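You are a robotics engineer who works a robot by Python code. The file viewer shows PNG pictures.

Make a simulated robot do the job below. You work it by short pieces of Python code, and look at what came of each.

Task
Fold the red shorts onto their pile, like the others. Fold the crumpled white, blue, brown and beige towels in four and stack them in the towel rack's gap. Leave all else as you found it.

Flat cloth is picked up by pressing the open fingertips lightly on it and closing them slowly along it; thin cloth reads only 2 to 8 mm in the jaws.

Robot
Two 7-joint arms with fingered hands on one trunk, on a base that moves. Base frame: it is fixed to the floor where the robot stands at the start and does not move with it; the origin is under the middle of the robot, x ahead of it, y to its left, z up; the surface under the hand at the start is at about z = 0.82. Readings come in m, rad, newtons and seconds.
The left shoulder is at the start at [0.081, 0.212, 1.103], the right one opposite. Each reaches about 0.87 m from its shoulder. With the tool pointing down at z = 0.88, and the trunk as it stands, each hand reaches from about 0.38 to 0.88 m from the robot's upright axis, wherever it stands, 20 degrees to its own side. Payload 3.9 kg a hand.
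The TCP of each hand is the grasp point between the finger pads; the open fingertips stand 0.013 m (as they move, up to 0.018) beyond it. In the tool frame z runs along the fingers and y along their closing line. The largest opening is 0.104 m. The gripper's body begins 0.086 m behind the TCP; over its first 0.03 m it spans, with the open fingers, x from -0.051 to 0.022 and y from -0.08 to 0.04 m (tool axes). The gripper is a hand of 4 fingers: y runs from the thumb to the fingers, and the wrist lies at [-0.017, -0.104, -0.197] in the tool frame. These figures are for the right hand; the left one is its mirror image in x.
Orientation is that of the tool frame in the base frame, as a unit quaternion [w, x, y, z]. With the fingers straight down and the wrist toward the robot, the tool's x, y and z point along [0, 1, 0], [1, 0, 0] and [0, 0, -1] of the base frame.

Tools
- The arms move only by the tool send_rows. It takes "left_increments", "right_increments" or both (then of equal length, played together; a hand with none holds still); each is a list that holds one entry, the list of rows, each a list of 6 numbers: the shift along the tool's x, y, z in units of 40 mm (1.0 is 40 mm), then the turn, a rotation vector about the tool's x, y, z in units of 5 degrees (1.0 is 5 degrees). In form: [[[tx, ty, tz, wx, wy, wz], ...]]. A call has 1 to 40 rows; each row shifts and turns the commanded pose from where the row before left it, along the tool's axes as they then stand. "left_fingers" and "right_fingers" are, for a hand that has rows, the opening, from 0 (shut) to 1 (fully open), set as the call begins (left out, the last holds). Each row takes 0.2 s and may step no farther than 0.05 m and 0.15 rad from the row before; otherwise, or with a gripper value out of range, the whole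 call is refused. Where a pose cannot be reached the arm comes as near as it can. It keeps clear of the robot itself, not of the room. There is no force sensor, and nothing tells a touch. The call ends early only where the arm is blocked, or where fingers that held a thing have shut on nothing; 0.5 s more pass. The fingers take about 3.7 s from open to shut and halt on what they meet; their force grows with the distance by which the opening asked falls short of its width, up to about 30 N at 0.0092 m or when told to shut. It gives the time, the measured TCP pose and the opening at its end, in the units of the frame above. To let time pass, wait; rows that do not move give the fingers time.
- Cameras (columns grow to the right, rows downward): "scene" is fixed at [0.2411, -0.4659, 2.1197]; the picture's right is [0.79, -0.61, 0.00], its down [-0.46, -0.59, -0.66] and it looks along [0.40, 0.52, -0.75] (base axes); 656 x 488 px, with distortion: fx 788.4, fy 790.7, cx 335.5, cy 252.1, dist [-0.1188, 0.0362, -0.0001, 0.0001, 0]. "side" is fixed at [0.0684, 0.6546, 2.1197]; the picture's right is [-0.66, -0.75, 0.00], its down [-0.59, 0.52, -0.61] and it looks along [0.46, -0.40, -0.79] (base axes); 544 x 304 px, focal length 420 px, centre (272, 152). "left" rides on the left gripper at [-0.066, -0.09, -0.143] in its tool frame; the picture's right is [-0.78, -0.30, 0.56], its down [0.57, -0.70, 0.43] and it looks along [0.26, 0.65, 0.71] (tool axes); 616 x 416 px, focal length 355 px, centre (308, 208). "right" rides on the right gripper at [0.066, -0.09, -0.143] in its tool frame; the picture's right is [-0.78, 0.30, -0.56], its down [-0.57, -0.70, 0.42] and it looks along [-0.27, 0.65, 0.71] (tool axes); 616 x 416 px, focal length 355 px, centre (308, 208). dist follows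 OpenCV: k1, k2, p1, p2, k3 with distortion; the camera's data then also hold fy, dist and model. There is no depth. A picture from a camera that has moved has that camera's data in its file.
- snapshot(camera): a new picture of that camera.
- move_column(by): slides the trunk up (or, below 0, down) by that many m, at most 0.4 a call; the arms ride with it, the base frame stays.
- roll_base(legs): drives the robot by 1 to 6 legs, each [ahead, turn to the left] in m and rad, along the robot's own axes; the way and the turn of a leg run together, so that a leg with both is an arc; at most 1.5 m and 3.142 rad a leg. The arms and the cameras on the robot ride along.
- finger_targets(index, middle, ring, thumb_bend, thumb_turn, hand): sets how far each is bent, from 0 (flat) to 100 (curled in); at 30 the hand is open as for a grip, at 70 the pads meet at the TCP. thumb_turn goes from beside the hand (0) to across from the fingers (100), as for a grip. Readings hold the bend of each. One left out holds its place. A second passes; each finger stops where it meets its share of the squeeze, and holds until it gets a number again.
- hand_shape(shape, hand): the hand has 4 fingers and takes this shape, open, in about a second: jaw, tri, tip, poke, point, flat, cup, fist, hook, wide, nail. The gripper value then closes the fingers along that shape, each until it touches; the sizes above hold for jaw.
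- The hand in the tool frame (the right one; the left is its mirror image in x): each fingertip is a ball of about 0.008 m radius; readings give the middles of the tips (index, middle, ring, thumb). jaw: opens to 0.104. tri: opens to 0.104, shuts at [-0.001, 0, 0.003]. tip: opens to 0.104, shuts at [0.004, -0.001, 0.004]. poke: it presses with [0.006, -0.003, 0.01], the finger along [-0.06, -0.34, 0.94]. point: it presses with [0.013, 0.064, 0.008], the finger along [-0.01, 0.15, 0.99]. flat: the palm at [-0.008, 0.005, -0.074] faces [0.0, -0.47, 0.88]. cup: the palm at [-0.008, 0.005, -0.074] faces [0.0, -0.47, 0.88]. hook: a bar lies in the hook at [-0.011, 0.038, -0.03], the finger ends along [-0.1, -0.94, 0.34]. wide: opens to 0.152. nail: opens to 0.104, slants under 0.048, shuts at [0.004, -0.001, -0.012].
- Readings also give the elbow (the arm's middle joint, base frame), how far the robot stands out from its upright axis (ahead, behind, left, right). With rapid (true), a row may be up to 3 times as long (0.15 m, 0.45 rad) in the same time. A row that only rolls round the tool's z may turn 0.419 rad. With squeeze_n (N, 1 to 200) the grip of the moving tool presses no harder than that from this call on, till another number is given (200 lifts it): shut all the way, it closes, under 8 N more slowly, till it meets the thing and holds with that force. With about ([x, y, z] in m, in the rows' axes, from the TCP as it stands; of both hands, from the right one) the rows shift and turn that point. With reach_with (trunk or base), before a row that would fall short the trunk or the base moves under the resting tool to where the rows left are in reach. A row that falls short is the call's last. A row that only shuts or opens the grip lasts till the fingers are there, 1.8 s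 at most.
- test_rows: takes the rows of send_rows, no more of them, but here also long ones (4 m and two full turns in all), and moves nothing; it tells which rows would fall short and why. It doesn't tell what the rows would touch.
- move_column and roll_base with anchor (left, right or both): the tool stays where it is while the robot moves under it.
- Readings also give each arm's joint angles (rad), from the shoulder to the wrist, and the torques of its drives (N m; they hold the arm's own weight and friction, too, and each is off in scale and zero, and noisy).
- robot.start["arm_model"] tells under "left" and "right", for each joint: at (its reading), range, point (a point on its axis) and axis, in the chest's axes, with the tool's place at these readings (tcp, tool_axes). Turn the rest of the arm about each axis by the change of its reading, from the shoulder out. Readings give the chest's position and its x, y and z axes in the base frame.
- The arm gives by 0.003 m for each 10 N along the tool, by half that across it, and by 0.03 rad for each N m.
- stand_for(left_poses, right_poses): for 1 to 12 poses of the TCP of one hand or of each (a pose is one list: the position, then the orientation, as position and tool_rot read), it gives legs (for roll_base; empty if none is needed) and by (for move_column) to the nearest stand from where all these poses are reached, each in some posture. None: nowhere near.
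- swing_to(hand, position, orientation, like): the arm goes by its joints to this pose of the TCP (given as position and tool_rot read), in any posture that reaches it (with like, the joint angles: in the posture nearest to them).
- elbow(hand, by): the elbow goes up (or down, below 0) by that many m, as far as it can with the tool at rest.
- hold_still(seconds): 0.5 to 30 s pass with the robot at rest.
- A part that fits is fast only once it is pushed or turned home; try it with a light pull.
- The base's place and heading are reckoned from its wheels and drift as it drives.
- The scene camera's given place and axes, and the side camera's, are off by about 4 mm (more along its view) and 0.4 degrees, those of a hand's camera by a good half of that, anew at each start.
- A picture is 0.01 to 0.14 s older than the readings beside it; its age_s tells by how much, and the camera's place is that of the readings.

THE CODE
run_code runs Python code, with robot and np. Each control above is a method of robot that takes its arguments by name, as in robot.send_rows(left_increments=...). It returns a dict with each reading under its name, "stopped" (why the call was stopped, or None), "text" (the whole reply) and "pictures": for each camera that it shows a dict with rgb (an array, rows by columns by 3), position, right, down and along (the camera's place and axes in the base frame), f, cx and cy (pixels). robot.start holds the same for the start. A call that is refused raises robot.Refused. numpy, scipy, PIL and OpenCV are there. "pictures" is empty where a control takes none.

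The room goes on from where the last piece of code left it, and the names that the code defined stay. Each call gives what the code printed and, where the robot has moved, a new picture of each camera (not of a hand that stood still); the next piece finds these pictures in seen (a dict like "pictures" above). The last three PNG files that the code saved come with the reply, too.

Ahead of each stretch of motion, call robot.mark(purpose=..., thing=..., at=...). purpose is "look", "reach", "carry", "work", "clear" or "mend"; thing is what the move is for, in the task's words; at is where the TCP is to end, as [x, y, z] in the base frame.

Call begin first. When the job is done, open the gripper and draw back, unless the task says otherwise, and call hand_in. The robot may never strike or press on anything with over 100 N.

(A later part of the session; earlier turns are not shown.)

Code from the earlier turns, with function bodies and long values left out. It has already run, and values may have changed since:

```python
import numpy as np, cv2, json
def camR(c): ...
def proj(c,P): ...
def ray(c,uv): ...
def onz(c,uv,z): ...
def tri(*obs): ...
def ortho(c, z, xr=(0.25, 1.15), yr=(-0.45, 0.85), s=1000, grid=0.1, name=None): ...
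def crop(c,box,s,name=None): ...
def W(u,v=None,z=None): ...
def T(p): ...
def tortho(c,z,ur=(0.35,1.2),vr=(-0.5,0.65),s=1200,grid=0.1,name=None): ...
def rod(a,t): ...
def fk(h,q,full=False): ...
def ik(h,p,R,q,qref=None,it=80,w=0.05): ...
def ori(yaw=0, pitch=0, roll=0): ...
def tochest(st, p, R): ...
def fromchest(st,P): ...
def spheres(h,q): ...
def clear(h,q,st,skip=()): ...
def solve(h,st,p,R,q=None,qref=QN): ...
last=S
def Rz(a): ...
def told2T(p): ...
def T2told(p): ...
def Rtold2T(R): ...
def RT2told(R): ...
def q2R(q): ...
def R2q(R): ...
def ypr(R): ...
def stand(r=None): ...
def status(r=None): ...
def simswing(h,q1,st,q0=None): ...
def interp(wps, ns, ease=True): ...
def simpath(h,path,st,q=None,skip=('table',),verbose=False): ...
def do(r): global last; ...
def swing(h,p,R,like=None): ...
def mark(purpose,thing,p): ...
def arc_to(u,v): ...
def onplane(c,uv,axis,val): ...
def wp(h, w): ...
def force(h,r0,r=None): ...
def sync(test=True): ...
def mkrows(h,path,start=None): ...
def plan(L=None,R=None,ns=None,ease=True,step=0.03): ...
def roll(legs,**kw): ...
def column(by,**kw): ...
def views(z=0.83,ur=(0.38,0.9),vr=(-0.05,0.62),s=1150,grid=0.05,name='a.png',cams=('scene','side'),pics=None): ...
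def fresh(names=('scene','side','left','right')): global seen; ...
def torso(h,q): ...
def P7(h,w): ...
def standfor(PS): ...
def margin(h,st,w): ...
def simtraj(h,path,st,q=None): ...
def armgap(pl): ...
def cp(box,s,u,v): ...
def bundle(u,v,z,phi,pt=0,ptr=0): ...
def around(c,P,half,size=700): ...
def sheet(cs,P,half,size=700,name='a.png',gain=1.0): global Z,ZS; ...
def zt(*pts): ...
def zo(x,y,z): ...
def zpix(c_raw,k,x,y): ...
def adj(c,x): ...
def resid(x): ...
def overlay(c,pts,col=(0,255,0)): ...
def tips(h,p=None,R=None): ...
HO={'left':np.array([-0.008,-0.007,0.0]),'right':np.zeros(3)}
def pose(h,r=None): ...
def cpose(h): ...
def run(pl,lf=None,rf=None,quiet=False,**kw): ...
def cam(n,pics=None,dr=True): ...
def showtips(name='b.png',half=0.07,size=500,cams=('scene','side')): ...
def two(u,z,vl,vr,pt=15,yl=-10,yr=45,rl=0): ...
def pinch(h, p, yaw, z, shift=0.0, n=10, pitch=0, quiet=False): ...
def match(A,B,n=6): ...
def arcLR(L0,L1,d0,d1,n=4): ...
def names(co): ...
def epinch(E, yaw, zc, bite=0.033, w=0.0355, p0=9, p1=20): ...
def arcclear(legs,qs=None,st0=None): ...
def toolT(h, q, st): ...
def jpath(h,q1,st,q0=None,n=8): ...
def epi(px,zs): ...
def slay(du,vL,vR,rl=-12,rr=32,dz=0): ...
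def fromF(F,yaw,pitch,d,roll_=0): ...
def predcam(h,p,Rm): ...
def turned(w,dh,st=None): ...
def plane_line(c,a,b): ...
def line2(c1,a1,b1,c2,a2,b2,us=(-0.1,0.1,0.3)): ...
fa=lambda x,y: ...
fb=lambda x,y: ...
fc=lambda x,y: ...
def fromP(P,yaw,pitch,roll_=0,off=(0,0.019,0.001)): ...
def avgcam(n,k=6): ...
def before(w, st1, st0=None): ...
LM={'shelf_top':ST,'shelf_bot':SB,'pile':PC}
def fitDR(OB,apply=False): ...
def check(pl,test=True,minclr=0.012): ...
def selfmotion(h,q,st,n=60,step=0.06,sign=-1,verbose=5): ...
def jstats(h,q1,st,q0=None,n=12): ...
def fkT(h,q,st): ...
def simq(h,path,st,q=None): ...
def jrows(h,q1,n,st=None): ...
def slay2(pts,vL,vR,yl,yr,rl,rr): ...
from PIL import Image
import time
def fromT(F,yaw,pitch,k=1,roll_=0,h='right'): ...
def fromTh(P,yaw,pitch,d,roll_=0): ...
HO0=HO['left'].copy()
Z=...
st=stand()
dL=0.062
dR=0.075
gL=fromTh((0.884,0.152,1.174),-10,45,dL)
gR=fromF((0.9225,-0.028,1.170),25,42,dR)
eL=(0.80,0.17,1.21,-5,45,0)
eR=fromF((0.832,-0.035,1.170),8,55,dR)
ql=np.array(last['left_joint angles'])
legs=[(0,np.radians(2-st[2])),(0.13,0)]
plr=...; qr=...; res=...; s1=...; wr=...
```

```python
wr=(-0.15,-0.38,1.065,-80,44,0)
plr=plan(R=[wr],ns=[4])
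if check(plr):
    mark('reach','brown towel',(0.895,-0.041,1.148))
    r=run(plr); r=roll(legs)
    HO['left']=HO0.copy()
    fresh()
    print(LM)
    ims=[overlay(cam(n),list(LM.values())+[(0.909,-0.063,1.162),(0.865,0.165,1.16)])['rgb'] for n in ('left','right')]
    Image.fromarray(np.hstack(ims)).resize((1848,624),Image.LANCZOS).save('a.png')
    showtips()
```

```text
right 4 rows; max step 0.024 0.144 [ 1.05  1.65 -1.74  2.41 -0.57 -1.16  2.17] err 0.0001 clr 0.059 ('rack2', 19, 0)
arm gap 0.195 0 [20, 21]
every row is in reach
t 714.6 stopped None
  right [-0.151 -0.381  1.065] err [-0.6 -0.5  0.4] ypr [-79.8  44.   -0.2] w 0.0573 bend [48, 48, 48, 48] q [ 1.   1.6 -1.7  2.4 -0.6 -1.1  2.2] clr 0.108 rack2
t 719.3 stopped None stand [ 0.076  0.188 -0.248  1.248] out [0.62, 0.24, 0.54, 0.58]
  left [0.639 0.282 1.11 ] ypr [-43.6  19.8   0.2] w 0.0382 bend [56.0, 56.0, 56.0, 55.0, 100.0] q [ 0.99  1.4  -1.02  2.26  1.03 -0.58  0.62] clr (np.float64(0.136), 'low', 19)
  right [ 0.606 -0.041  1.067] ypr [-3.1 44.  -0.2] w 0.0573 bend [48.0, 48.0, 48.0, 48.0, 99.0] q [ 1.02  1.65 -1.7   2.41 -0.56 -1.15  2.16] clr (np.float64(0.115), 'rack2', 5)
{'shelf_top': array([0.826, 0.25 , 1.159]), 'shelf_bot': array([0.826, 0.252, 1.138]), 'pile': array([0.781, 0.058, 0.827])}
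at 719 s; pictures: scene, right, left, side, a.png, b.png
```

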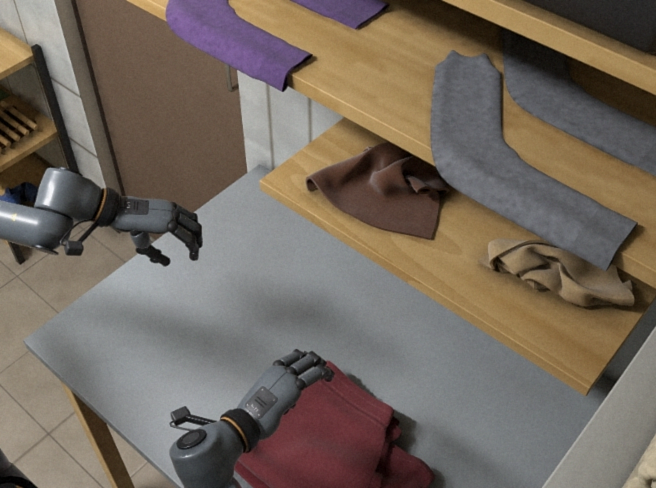

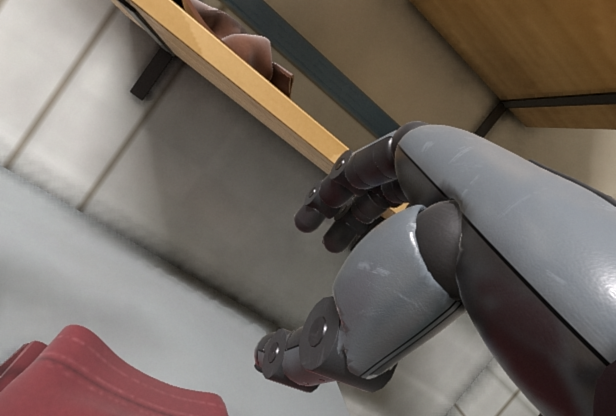

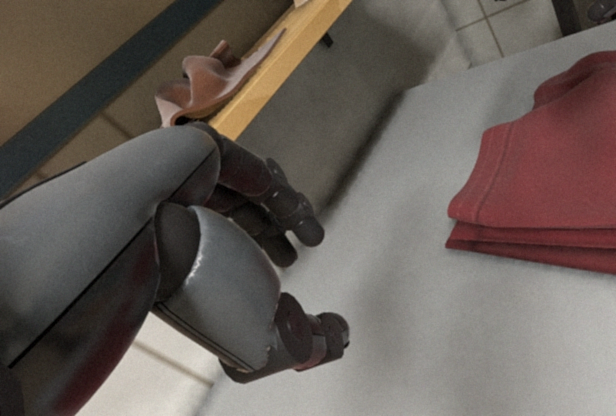

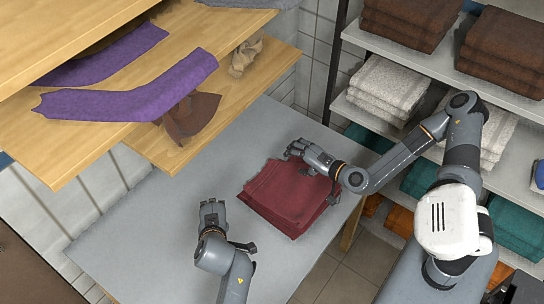

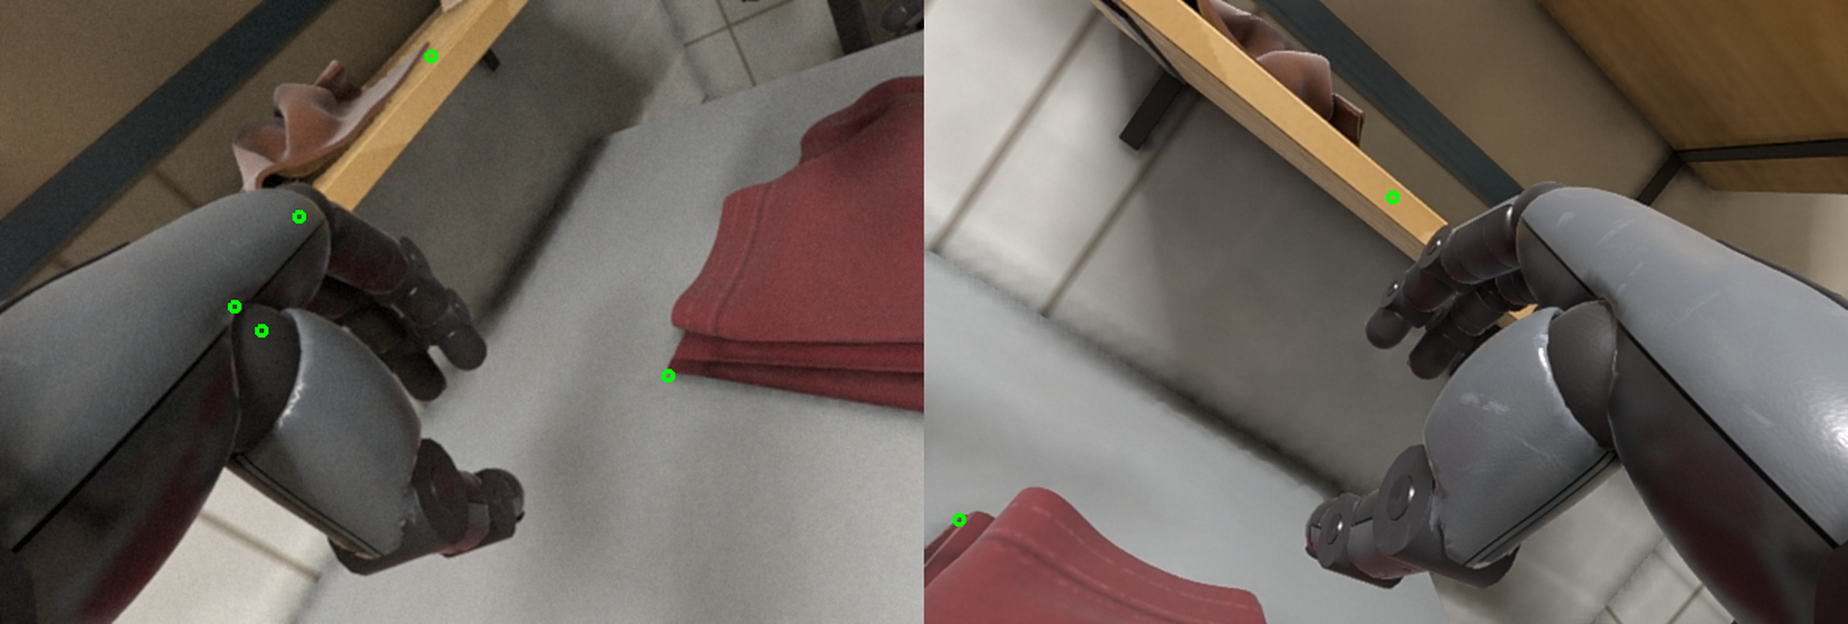

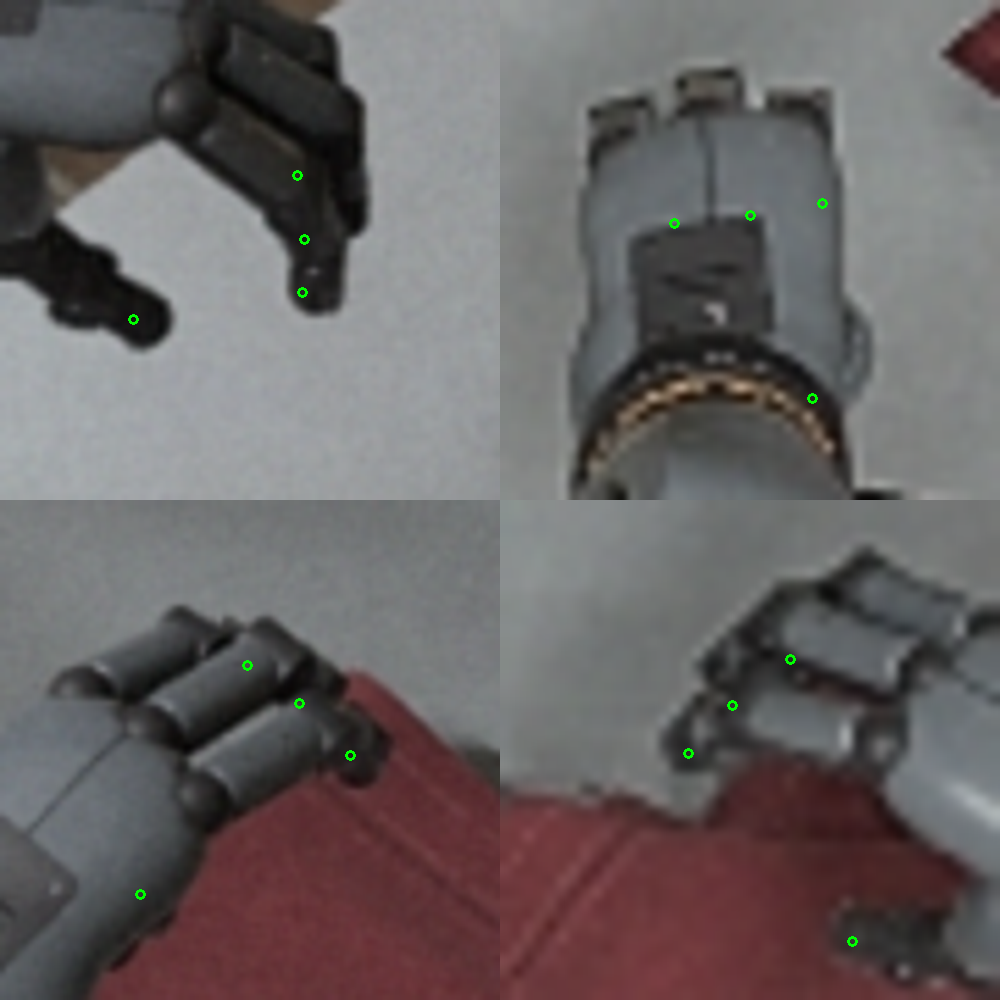

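```python
st=stand()
for dzc in (0,0.06,0.12):
  s1=(st[0],st[1],st[2],st[3]+dzc)
  for pit in (-4,5,15):
    q=np.array(last['right_joint angles']); p0=fkT('right',q,s1)
    ws=[(0.78,-0.06,1.22,15,20,0),fromF((0.9225,-0.028,1.20),25,pit,0.05),fromF((0.9225,-0.028,1.170),25,pit,0.05),fromF((0.87,-0.032,1.170),15,pit,0.05),fromF((0.832,-0.035,1.170),8,50,0.05)]
    path=interp([p0]+[wp('right',w) for w in ws],[8,6,2,4,8],False)
    q1,e,w=simpath('right',path[:16],s1,q,skip=('table','low')); q2,e2,w2=simpath('right',path[16:],s1,q1,skip=('table','low'))
    print(dzc,pit,q1.round(2),e,w,q2.round(2),e2,w2)
```

```text
0 -4 [ 1.62  0.59 -1.13  0.5   1.59 -1.19 -0.21] 0.0337 (np.float64(-0.005), 'sock', 13, 11) [ 0.66 -0.31  0.43  1.81  0.15 -0.88 -0.54] 1.4052 (np.float64(0.01), 'rack3', 20, 10)
0 5 [ 1.63  0.54 -1.08  0.35  1.65 -1.07 -0.34] 0.0031 (np.float64(0.01), 'sock', 13, 12) [ 0.52 -0.05  0.18  1.81  0.17 -0.8  -0.22] 1.4266 (np.float64(0.03), 'sock', 13, 0)
0 15 [ 1.61  0.9  -1.47  0.97  1.88 -0.68 -0.09] 0.0002 (np.float64(0.037), 'sock', 15, 10) [ 0.97  1.29 -1.18  1.71 -0.45 -0.52  2.02] 0.0001 (np.float64(0.075), 'sock', 15, 3)
0.06 -4 [ 1.62  0.39 -1.1   0.14  1.62 -1.12 -0.41] 0.0238 (np.float64(-0.006), 'sock', 13, 12) [ 0.59 -0.37  0.48  1.78  0.26 -0.79 -0.7 ] 1.5724 (np.float64(0.021), 'sock', 13, 1)
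0.06 5 [ 1.62  0.67 -1.54  0.62  2.02 -0.84 -0.26] 0.0002 (np.float64(0.012), 'sock', 13, 12) [ 0.9   1.23 -1.21  1.62 -0.68 -0.52  2.2 ] 0.0001 (np.float64(0.046), 'sock', 12, 0)
0.06 15 [ 1.57  0.89 -1.57  1.    1.93 -0.55 -0.1 ] 0.0002 (np.float64(0.036), 'sock', 15, 10) [ 0.83  1.2  -1.11  1.62 -0.67 -0.51  2.12] 0.0001 (np.float64(0.073), 'sock', 15, 3)
0.12 -4 [ 1.51  0.41 -1.12  0.24  1.63 -1.04 -0.38] 0.0217 (np.float64(-0.008), 'sock', 13, 12) [ 0.51 -0.37  0.49  1.71  0.39 -0.69 -0.83] 1.6407 (np.float64(0.005), 'sock', 14, 6)
0.12 5 [ 1.56  0.64 -1.63  0.6   2.11 -0.74 -0.3 ] 0.0002 (np.float64(0.007), 'sock', 12, 12) [ 0.73  1.09 -1.08  1.49 -0.9  -0.49  2.27] 0.0002 (np.float64(0.039), 'sock', 12, 0)
0.12 15 [ 1.53  0.84 -1.67  0.96  2.03 -0.43 -0.17] 0.0002 (np.float64(0.034), 'sock', 15, 9) [ 1.9   0.84 -2.49  1.7   2.8   1.01 -0.35] 0.091 (np.float64(0.066), 'sock', 12, 4)
at 719 s; pictures: none, as the robot has not moved
```

```python
mark('reach','brown towel',(0.90,-0.04,1.16))
r=do(robot.finger_targets(index=46,middle=46,ring=46,thumb_bend=35,thumb_turn=10,hand='right')); print(r['right_bend'],r['right_fingertips'])
dL=0.054
pL=fromTh((0.835,0.160,1.180),-10,45,dL); pR=fromF((0.895,-0.042,1.215),22,40,0.075)
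pl=plan(L=[(0.72,0.225,1.19,-26,34,0),pL],R=[(0.73,-0.06,1.18,10,42,0),pR],ns=[7,7])
if check(pl,minclr=-0.03):
    for h in pl: print(h,simpath(h,pl[h],stand(),skip=('table','low'))[2])
    r=run(pl); print(r['right_bend'],r['right_fingertips']); print(tips('left').round(3)); print(tips('right').round(3))
    fresh(); sheet([avgcam(n,4) for n in ['scene','side','left','right']],np.array([0.89,0.06,1.18]),0.16,700,'a.png',gain=1.3)
```

```text
[47.0, 47.0, 46.0, 36.0, 34.0] [[0.01, 0.0378, 0.0037], [-0.0106, 0.0381, 0.0029], [-0.033, 0.0399, 0.0017], [0.0867, -0.0441, -0.034]]
left 14 rows; max step 0.026 0.066 [ 1.18  0.55 -1.02  1.44 -0.05 -0.9   1.33] err 0.0 clr 0.049 ('low', 22, 13)
right 14 rows; max step 0.029 0.039 [ 1.33  1.26 -1.45  1.35 -0.19  0.05  1.92] err 0.0 clr 0.04 ('low', 22, 13)
arm gap 0.118 13 [21, 21]
every row is in reach
left (np.float64(0.146), 'sock', 15, 13)
right (np.float64(0.117), 'rack2', 5, 0)
t 725.2 stopped None
  left [0.853 0.156 1.199] err [ 0.4 -1.2 -1.7] ypr [-9.9 44.9 -0.2] w 0.0382 bend [56, 56, 56, 55] q [ 1.2  0.5 -1.   1.4 -0.  -0.9  1.3] clr 0.043 low
  right [ 0.867 -0.054  1.193] err [ 0.9 -0.2 -0.9] ypr [21.9 39.9  0.2] w 0.1205 bend [47, 47, 46, 35] q [ 1.3  1.3 -1.4  1.4 -0.2  0.   1.9] clr 0.04 low
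[47.0, 47.0, 46.0, 35.0, 10.0] [[0.01, 0.0378, 0.0037], [-0.0106, 0.0381, 0.0029], [-0.033, 0.0399, 0.0017], [0.1056, -0.0312, -0.0642]]
[[0.872 0.143 1.214]
 [0.876 0.163 1.214]
 [0.876 0.184 1.217]
 [0.836 0.159 1.178]]
[[ 0.892 -0.033  1.215]
 [ 0.9   -0.052  1.215]
 [ 0.909 -0.073  1.217]
 [ 0.767  0.02   1.223]]
at 725 s; pictures: scene, right, left, side, a.png
```

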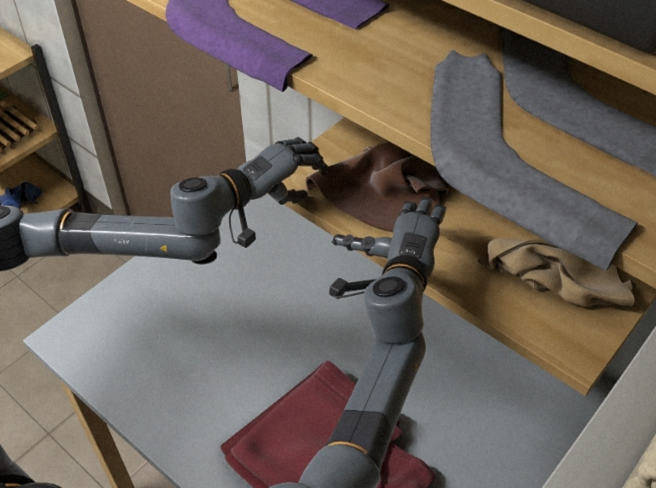

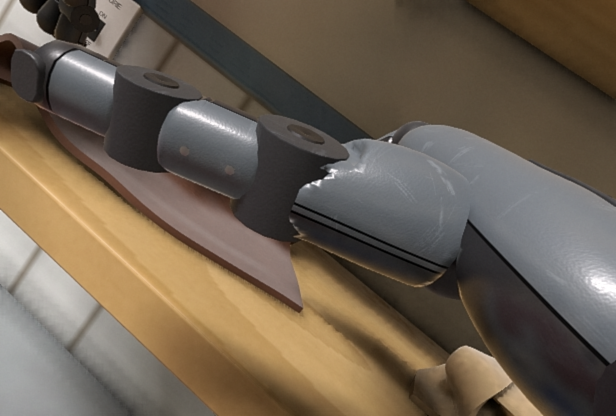

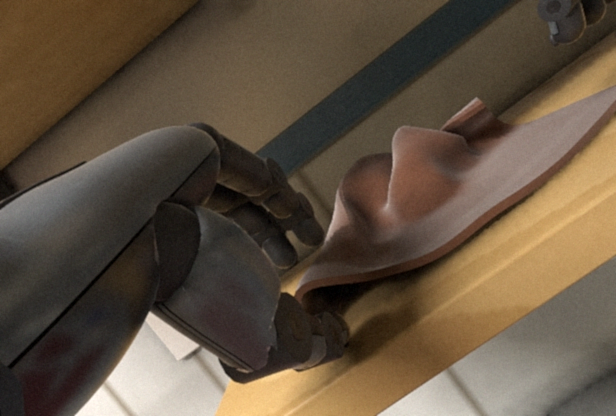

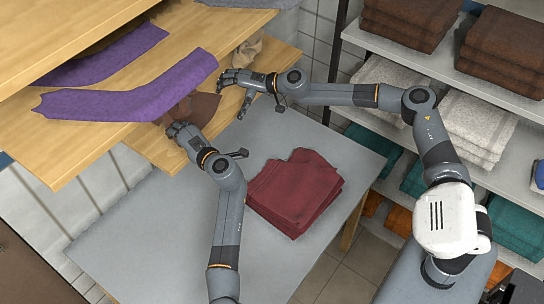

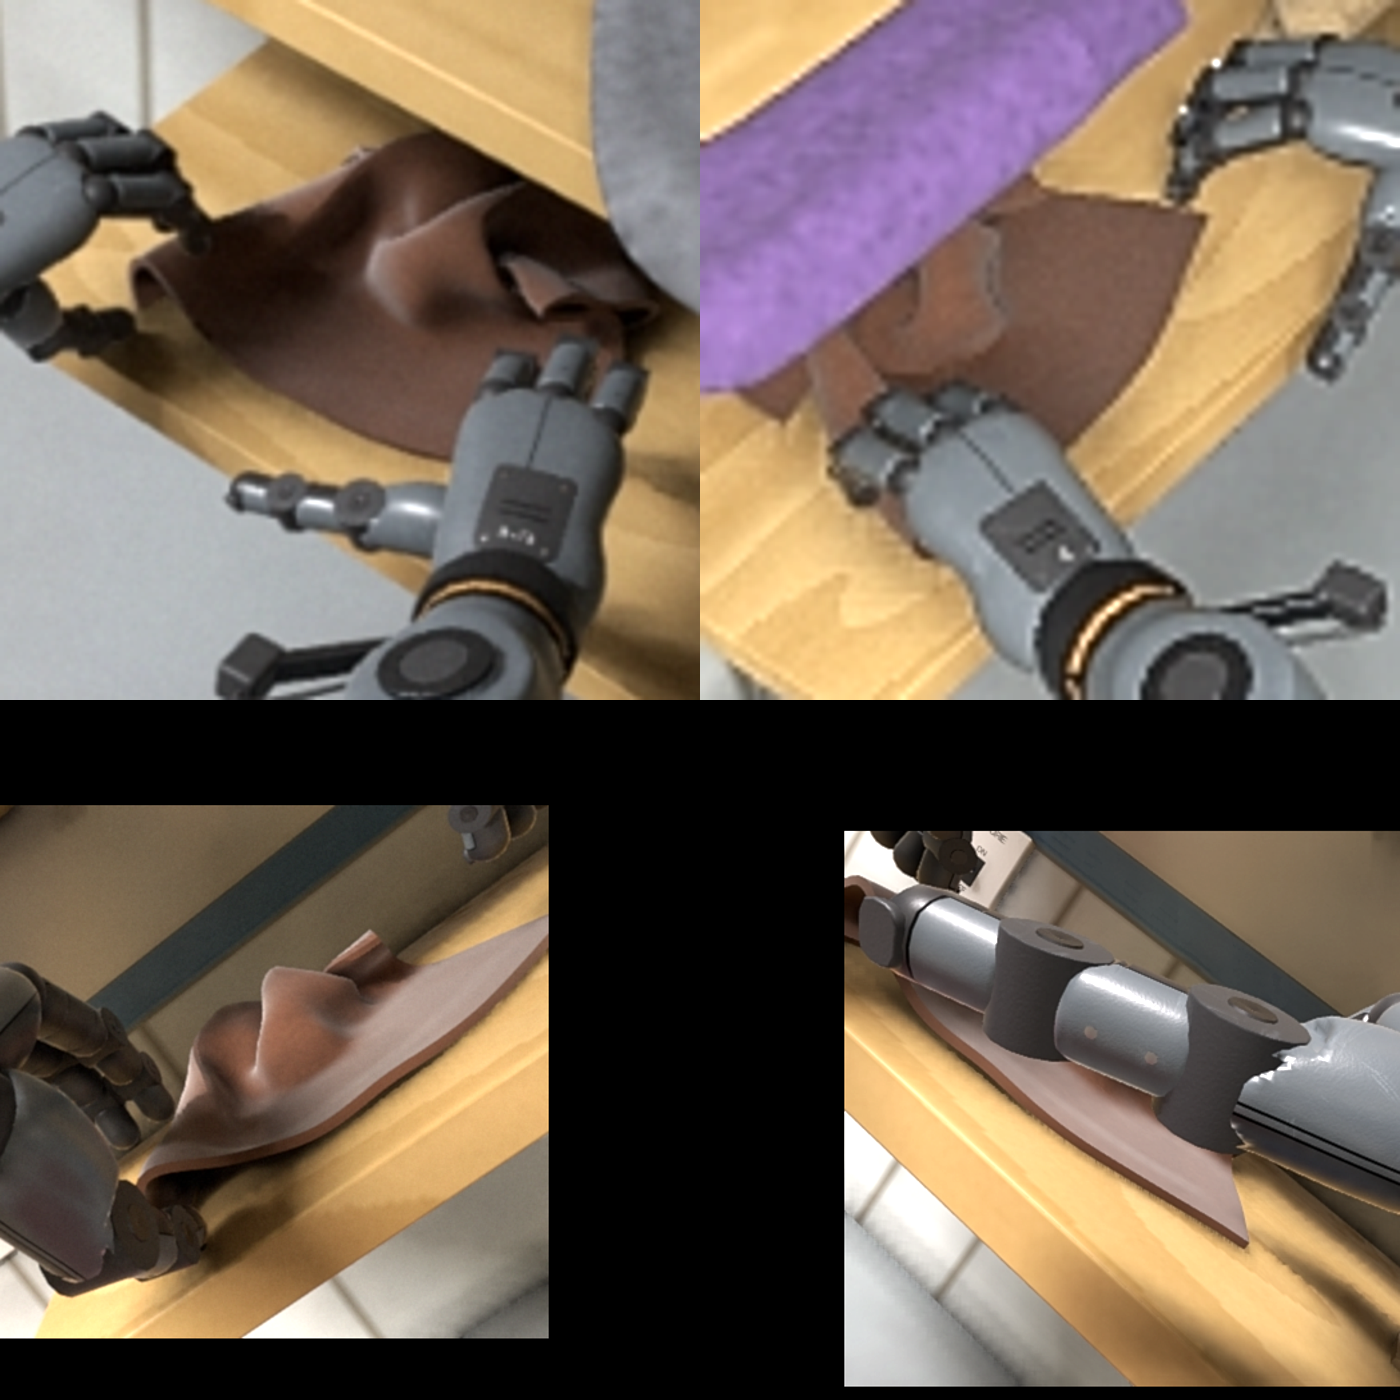

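```python
print('R corner',zt((1247,1244),(1205,213)),zo(1247,1244,1.162),zo(1247,1244,1.158))
# shelf edge seen by each hand camera
print('right cam shelf edge top',onplane(Z[3],(845-700,1043-700),0,0.826).round(3),onplane(Z[3],(1215-700,1385-700),0,0.826).round(3))
print('left cam shelf edge top',onplane(Z[2],(548,1035-700),0,0.826).round(3),onplane(Z[2],(110,1325-700),0,0.826).round(3))
pts=[(0.863,0.164,1.194),(0.865,0.165,1.16),(0.86,0.141,1.184),(0.862,0.10,1.163),(0.909,-0.063,1.162),(0.826,0.2,1.16),(0.826,0.15,1.16),(0.826,0.1,1.16),(0.826,0.05,1.16),(0.826,0,1.16),(0.826,-0.05,1.16)]
zl=overlay(overlay(around(avgcam('left',6),np.array([0.865,0.14,1.18]),0.06,700),pts),tips('left'),(255,0,0))
zr=overlay(around(avgcam('right',3),np.array([0.88,-0.03,1.165]),0.08,700),pts)
zs=overlay(overlay(around(avgcam('scene',6),np.array([0.855,0.15,1.19]),0.06,700),pts),tips('left'),(255,0,0))
zd=overlay(overlay(around(avgcam('side',6),np.array([0.89,-0.04,1.19]),0.08,700),pts),tips('right'),(255,0,0))
Image.fromarray(np.clip(1.3*np.vstack([np.hstack([zl['rgb'],zr['rgb']]),np.hstack([zs['rgb'],zd['rgb']])]),0,255).astype(np.uint8)).save('a.png')
```

```text
R corner (array([ 0.911, -0.065,  1.163]), array([0.001, 0.001])) [ 0.915 -0.066  1.162] [ 0.926 -0.066  1.158]
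right cam shelf edge top [0.826 0.084 1.157] [ 0.826 -0.08   1.156]
left cam shelf edge top [0.826 0.027 1.165] [0.826 0.198 1.168]
at 725 s; pictures: a.png
```

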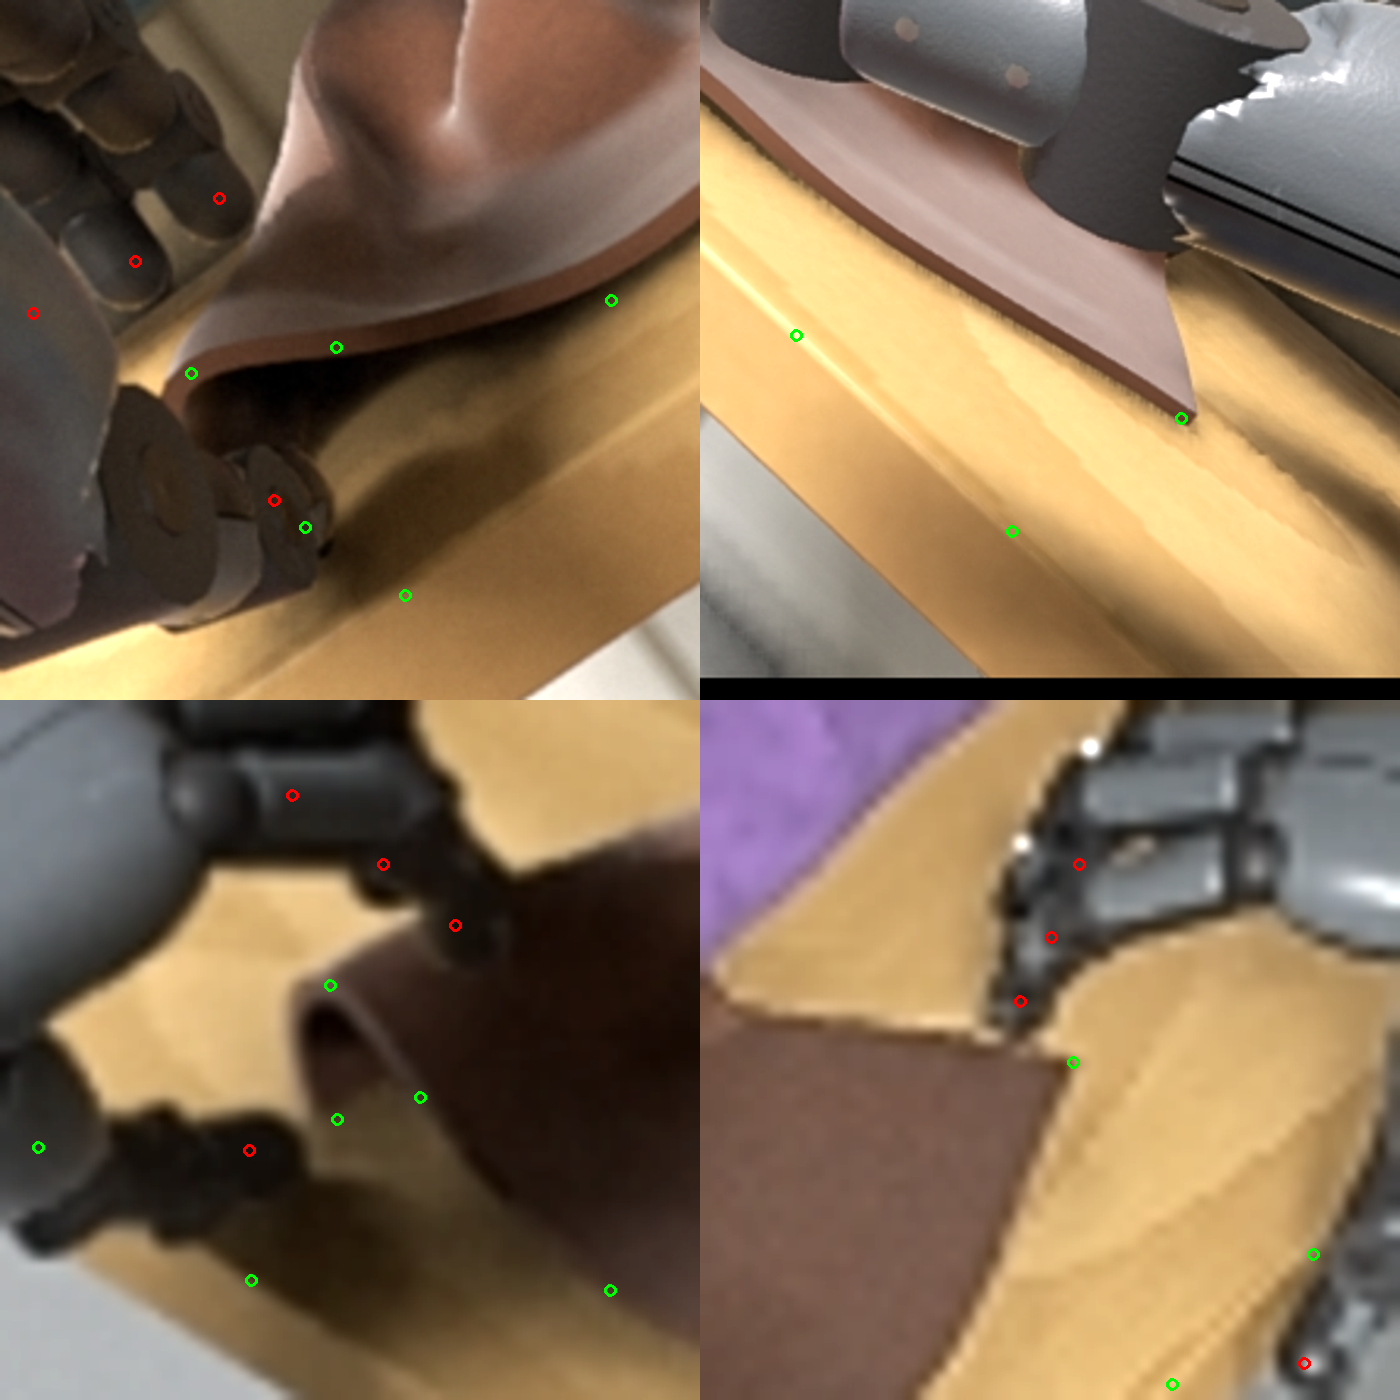

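```python
gL=fromTh((0.882,0.155,1.181),-10,46,dL)
gR0=fromF((0.921,-0.031,1.19),25,38,0.076); gR=fromF((0.9235,-0.030,1.1695),25,38,0.076)
pl=plan(L=[fromTh((0.862,0.158,1.181),-10,46,dL),gL],R=[gR0,gR],ns=[3,4])
print([simpath(h,pl[h],stand(),skip=('table','low'))[1:] for h in pl])
if check(pl,minclr=-0.03):
    mark('reach','brown towel',gL[:3])
    r=run(pl); print(tips('left').round(3)); print(tips('right').round(3))
    fresh(); sheet([avgcam(n,3) for n in ['scene','side','left','right']],np.array([0.89,0.07,1.18]),0.15,700,'a.png',gain=1.3)
```

```text
[(np.float64(0.0002), (np.float64(0.136), 'sock', 15, 6)), (np.float64(0.0001), (np.float64(0.127), 'sock', 15, 0))]
left 7 rows; max step 0.010 0.008 [ 1.24  0.44 -1.03  1.18 -0.07 -0.75  1.34] err 0.0002 clr 0.037 ('low', 22, 3)
right 7 rows; max step 0.015 0.028 [ 1.25  1.09 -1.39  1.14 -0.16  0.15  1.8 ] err 0.0001 clr -0.006 ('low', 22, 6)
arm gap 0.113 6 [21, 21]
every row is in reach
t 727.0 stopped None
  left [0.898 0.151 1.201] err [-0.6 -0.6 -1.2] ypr [-9.9 45.6 -0. ] w 0.0382 bend [56, 56, 56, 55] q [ 1.2  0.4 -1.   1.1 -0.1 -0.7  1.3] clr 0.036 low
  right [ 0.895 -0.044  1.151] err [ 0.9 -0.1  1.4] ypr [25.  38.2 -0. ] w 0.1209 bend [46, 46, 46, 35] q [ 1.3  1.1 -1.4  1.1 -0.1  0.2  1.8] clr -0.005 low
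[[0.917 0.139 1.216]
 [0.921 0.159 1.216]
 [0.921 0.179 1.219]
 [0.882 0.155 1.179]]
[[ 0.921 -0.021  1.171]
 [ 0.93  -0.039  1.173]
 [ 0.938 -0.06   1.174]
 [ 0.792  0.025  1.182]]
at 727 s; pictures: scene, right, left, side, a.png
```

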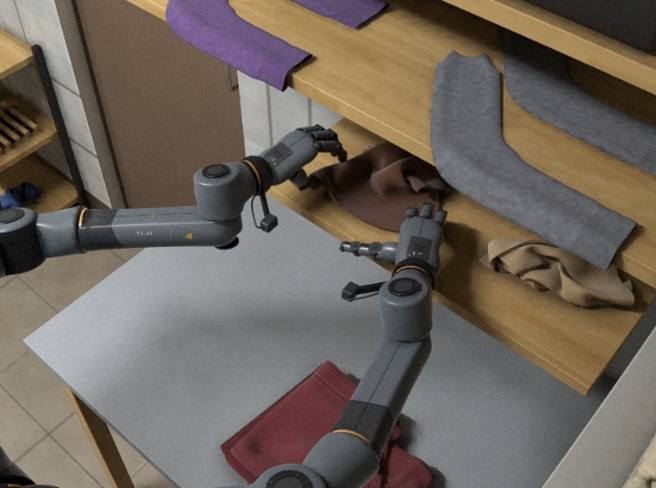

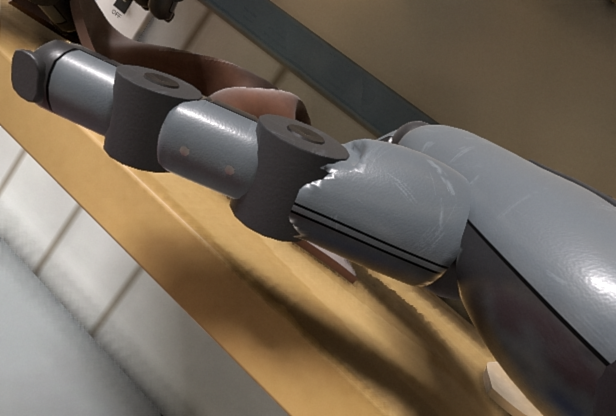

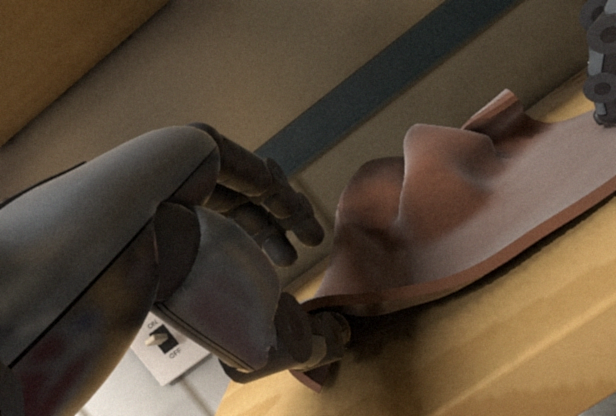

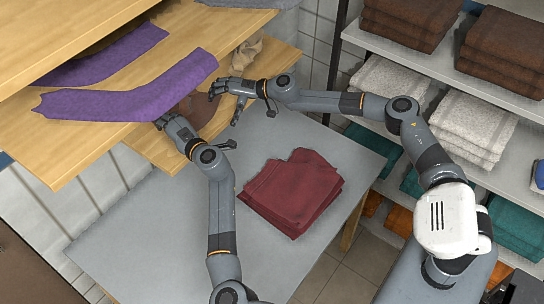

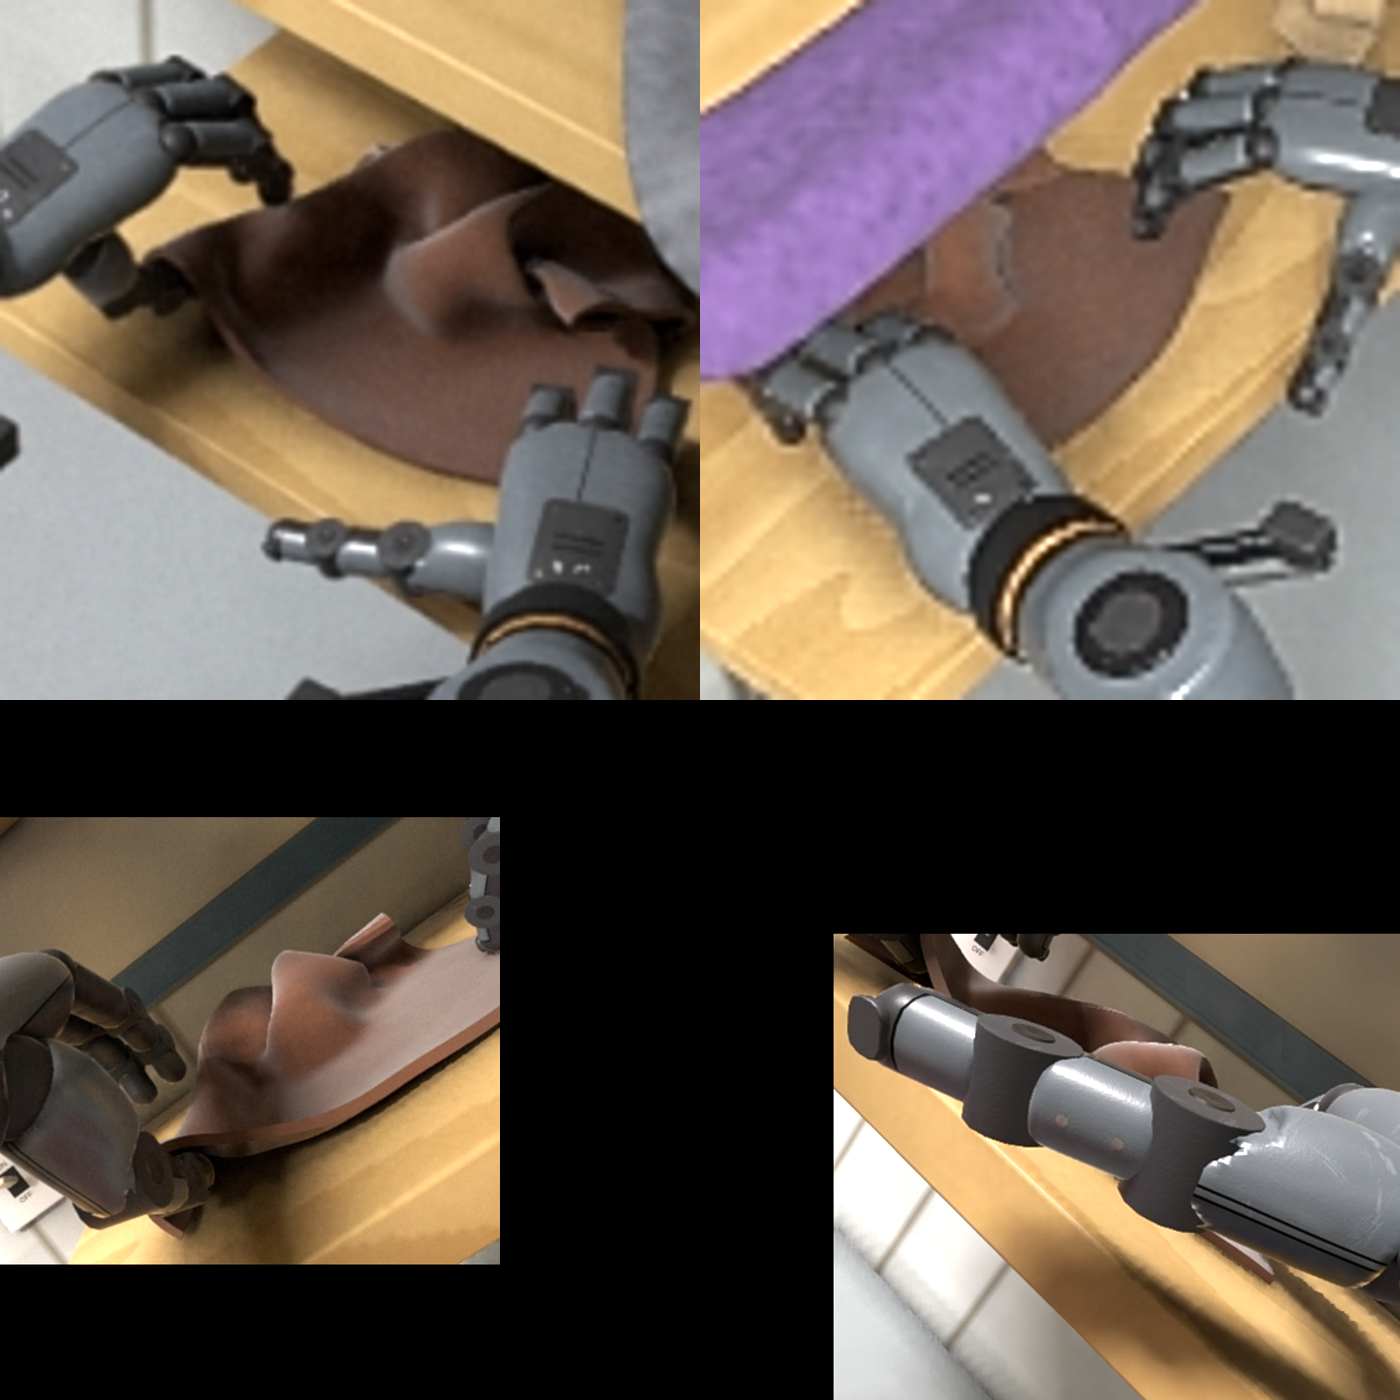

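```python
ws=[fromTh((0.884,0.156,1.186),-10,46,0.047),fromTh((0.886,0.159,1.196),-10,46,0.018),fromTh((0.886,0.159,1.197),-10,46,0.018)]
pl=plan(L=ws,ns=[2,5,2],ease=False)
if check(pl):
    r=run(pl,lf=0); print(tips('left').round(3))
    fresh(); sheet([avgcam(n,3) for n in ['scene','side','left','right']],np.array([0.885,0.15,1.195]),0.08,600,'a.png',gain=1.4)
```

```text
left 9 rows; max step 0.003 0.000 [ 1.22  0.47 -1.01  1.24 -0.06 -0.78  1.32] err 0.0002 clr 0.038 ('low', 22, 0)
arm gap 0.114 0 [21, 21]
every row is in reach
t 729.3 stopped None
  left [0.89  0.158 1.204] err [-0.9 -0.3 -1.2] ypr [-9.9 45.6 -0. ] w 0.0 bend [67, 71, 72, 70] q [ 1.2  0.5 -1.   1.2 -0.  -0.8  1.3] clr 0.039 low
[[0.897 0.149 1.205]
 [0.897 0.168 1.202]
 [0.896 0.187 1.204]
 [0.883 0.16  1.19 ]]
at 730 s; pictures: scene, left, side, a.png
```

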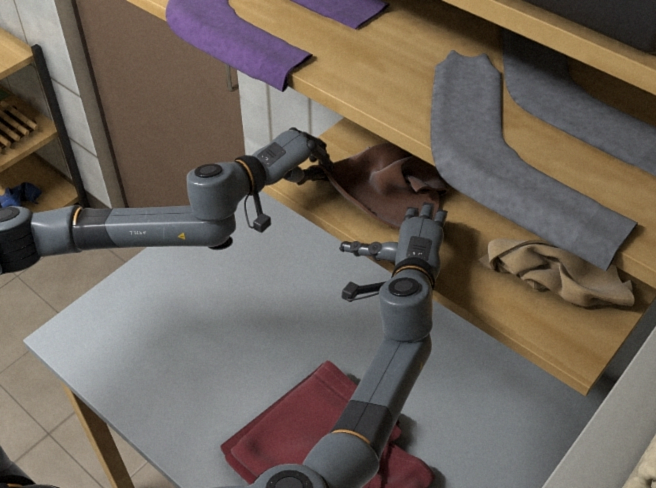

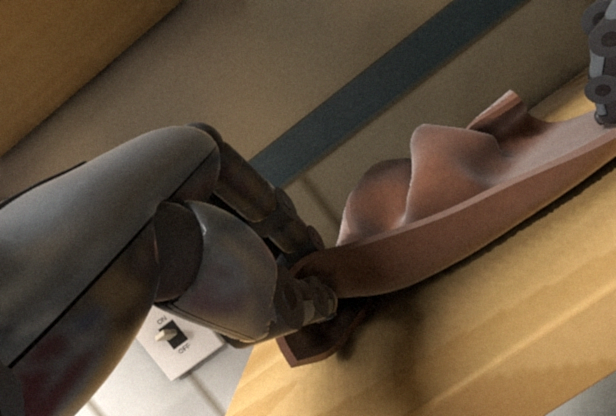

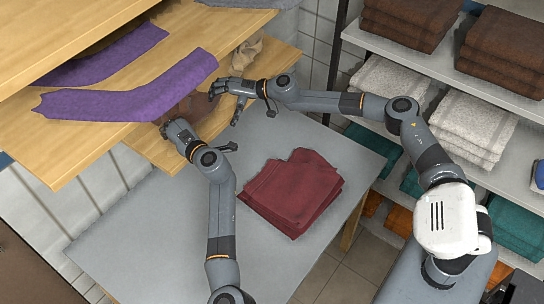

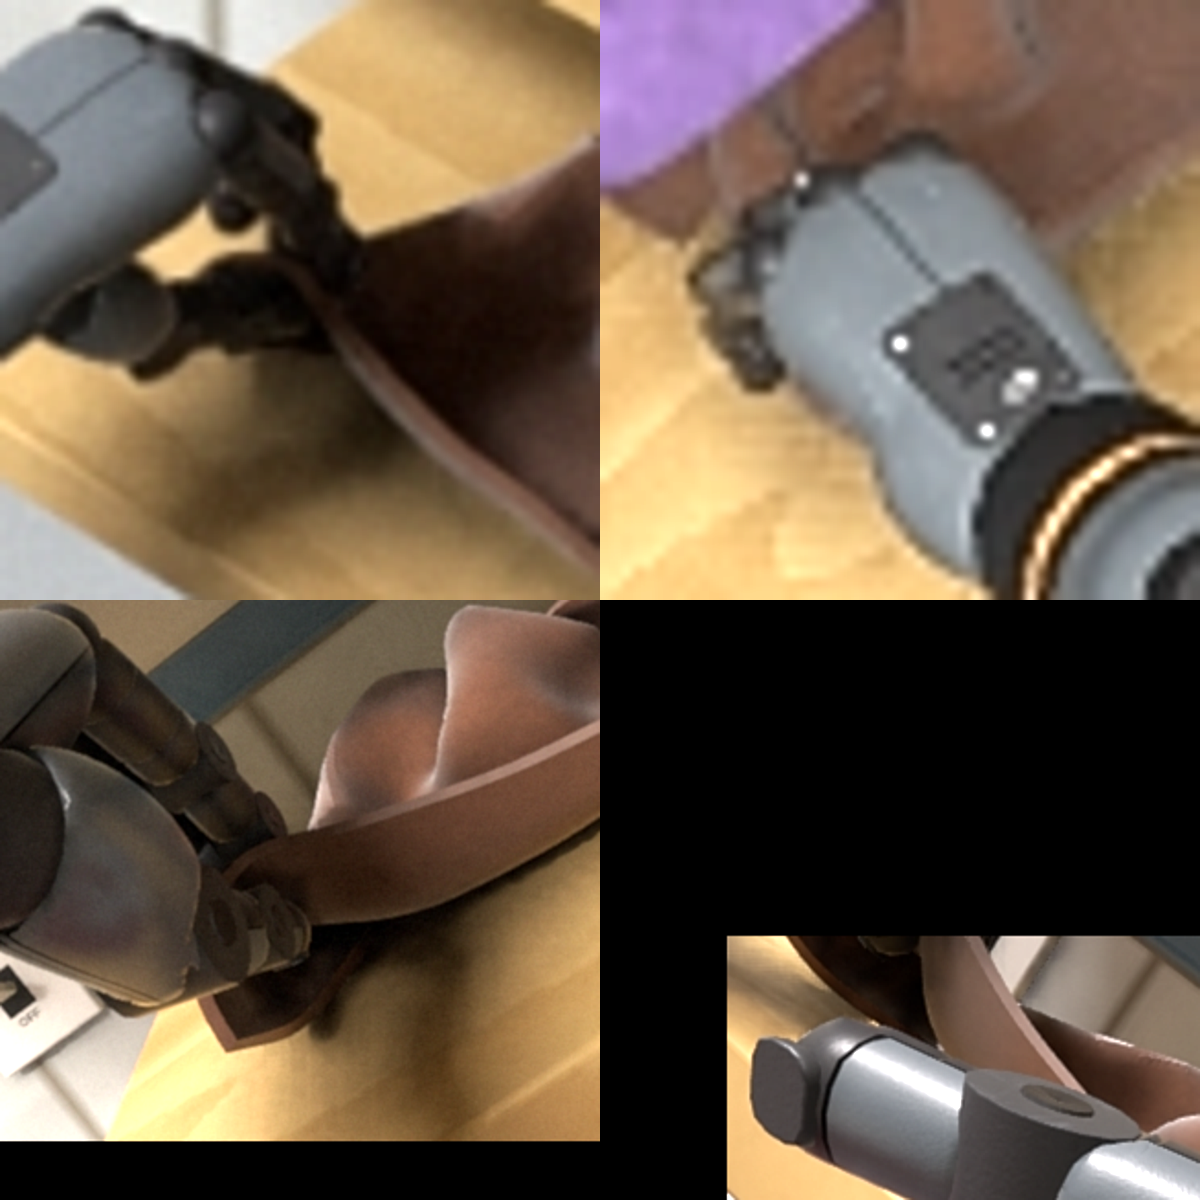

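```python
eR=[fromT((0.885,-0.040,1.1705),18,41),fromT((0.828,-0.042,1.1705),7,47)]
eL=[(0.85,0.163,1.207,-8,46,0),(0.805,0.168,1.205,-5,46,0)]
pl=plan(L=eL,R=eR,ns=[5,6])
tl=np.array(last['right_fingertips']); print((wp('right',eR[-1])[0]+tl@wp('right',eR[-1])[1].T).round(3))
if check(pl,minclr=-0.02):
    mark('work','brown towel',eR[-1][:3])
    r=run(pl); print(tips('right').round(3))
    time.sleep(1); fresh(); sheet([avgcam(n,3) for n in ['scene','side','left','right']],np.array([0.82,0.0,1.17]),0.11,600,'a.png',gain=1.3)
```

```text
[[ 0.826 -0.021  1.169]
 [ 0.828 -0.042  1.17 ]
 [ 0.829 -0.064  1.172]
 [ 0.717  0.061  1.165]]
left 11 rows; max step 0.010 0.011 [ 1.09  0.57 -0.99  1.65 -0.13 -1.12  1.33] err 0.0001 clr 0.041 ('low', 22, 0)
right 11 rows; max step 0.011 0.045 [ 0.98  1.34 -1.22  1.81 -0.34 -0.58  1.94] err 0.0001 clr -0.007 ('low', 22, 0)
arm gap 0.069 10 [21, 21]
every row is in reach
t 732.5 stopped None
  left [0.805 0.167 1.204] err [-0.  -0.6 -1.3] ypr [-4.8 45.6 -0.3] w 0.0 bend [70, 70, 72, 70] q [ 1.1  0.6 -1.   1.6 -0.1 -1.1  1.3] clr 0.079 low
  right [ 0.798 -0.034  1.145] err [1.1 0.7 1.5] ypr [ 6.8 47.2 -0. ] w 0.1213 bend [45, 44, 46, 35] q [ 1.   1.3 -1.2  1.8 -0.3 -0.6  1.9] clr 0.056 low
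[[ 0.827 -0.02   1.173]
 [ 0.83  -0.042  1.173]
 [ 0.83  -0.064  1.173]
 [ 0.718  0.062  1.166]]
at 733 s; pictures: scene, right, left, side, a.png
```

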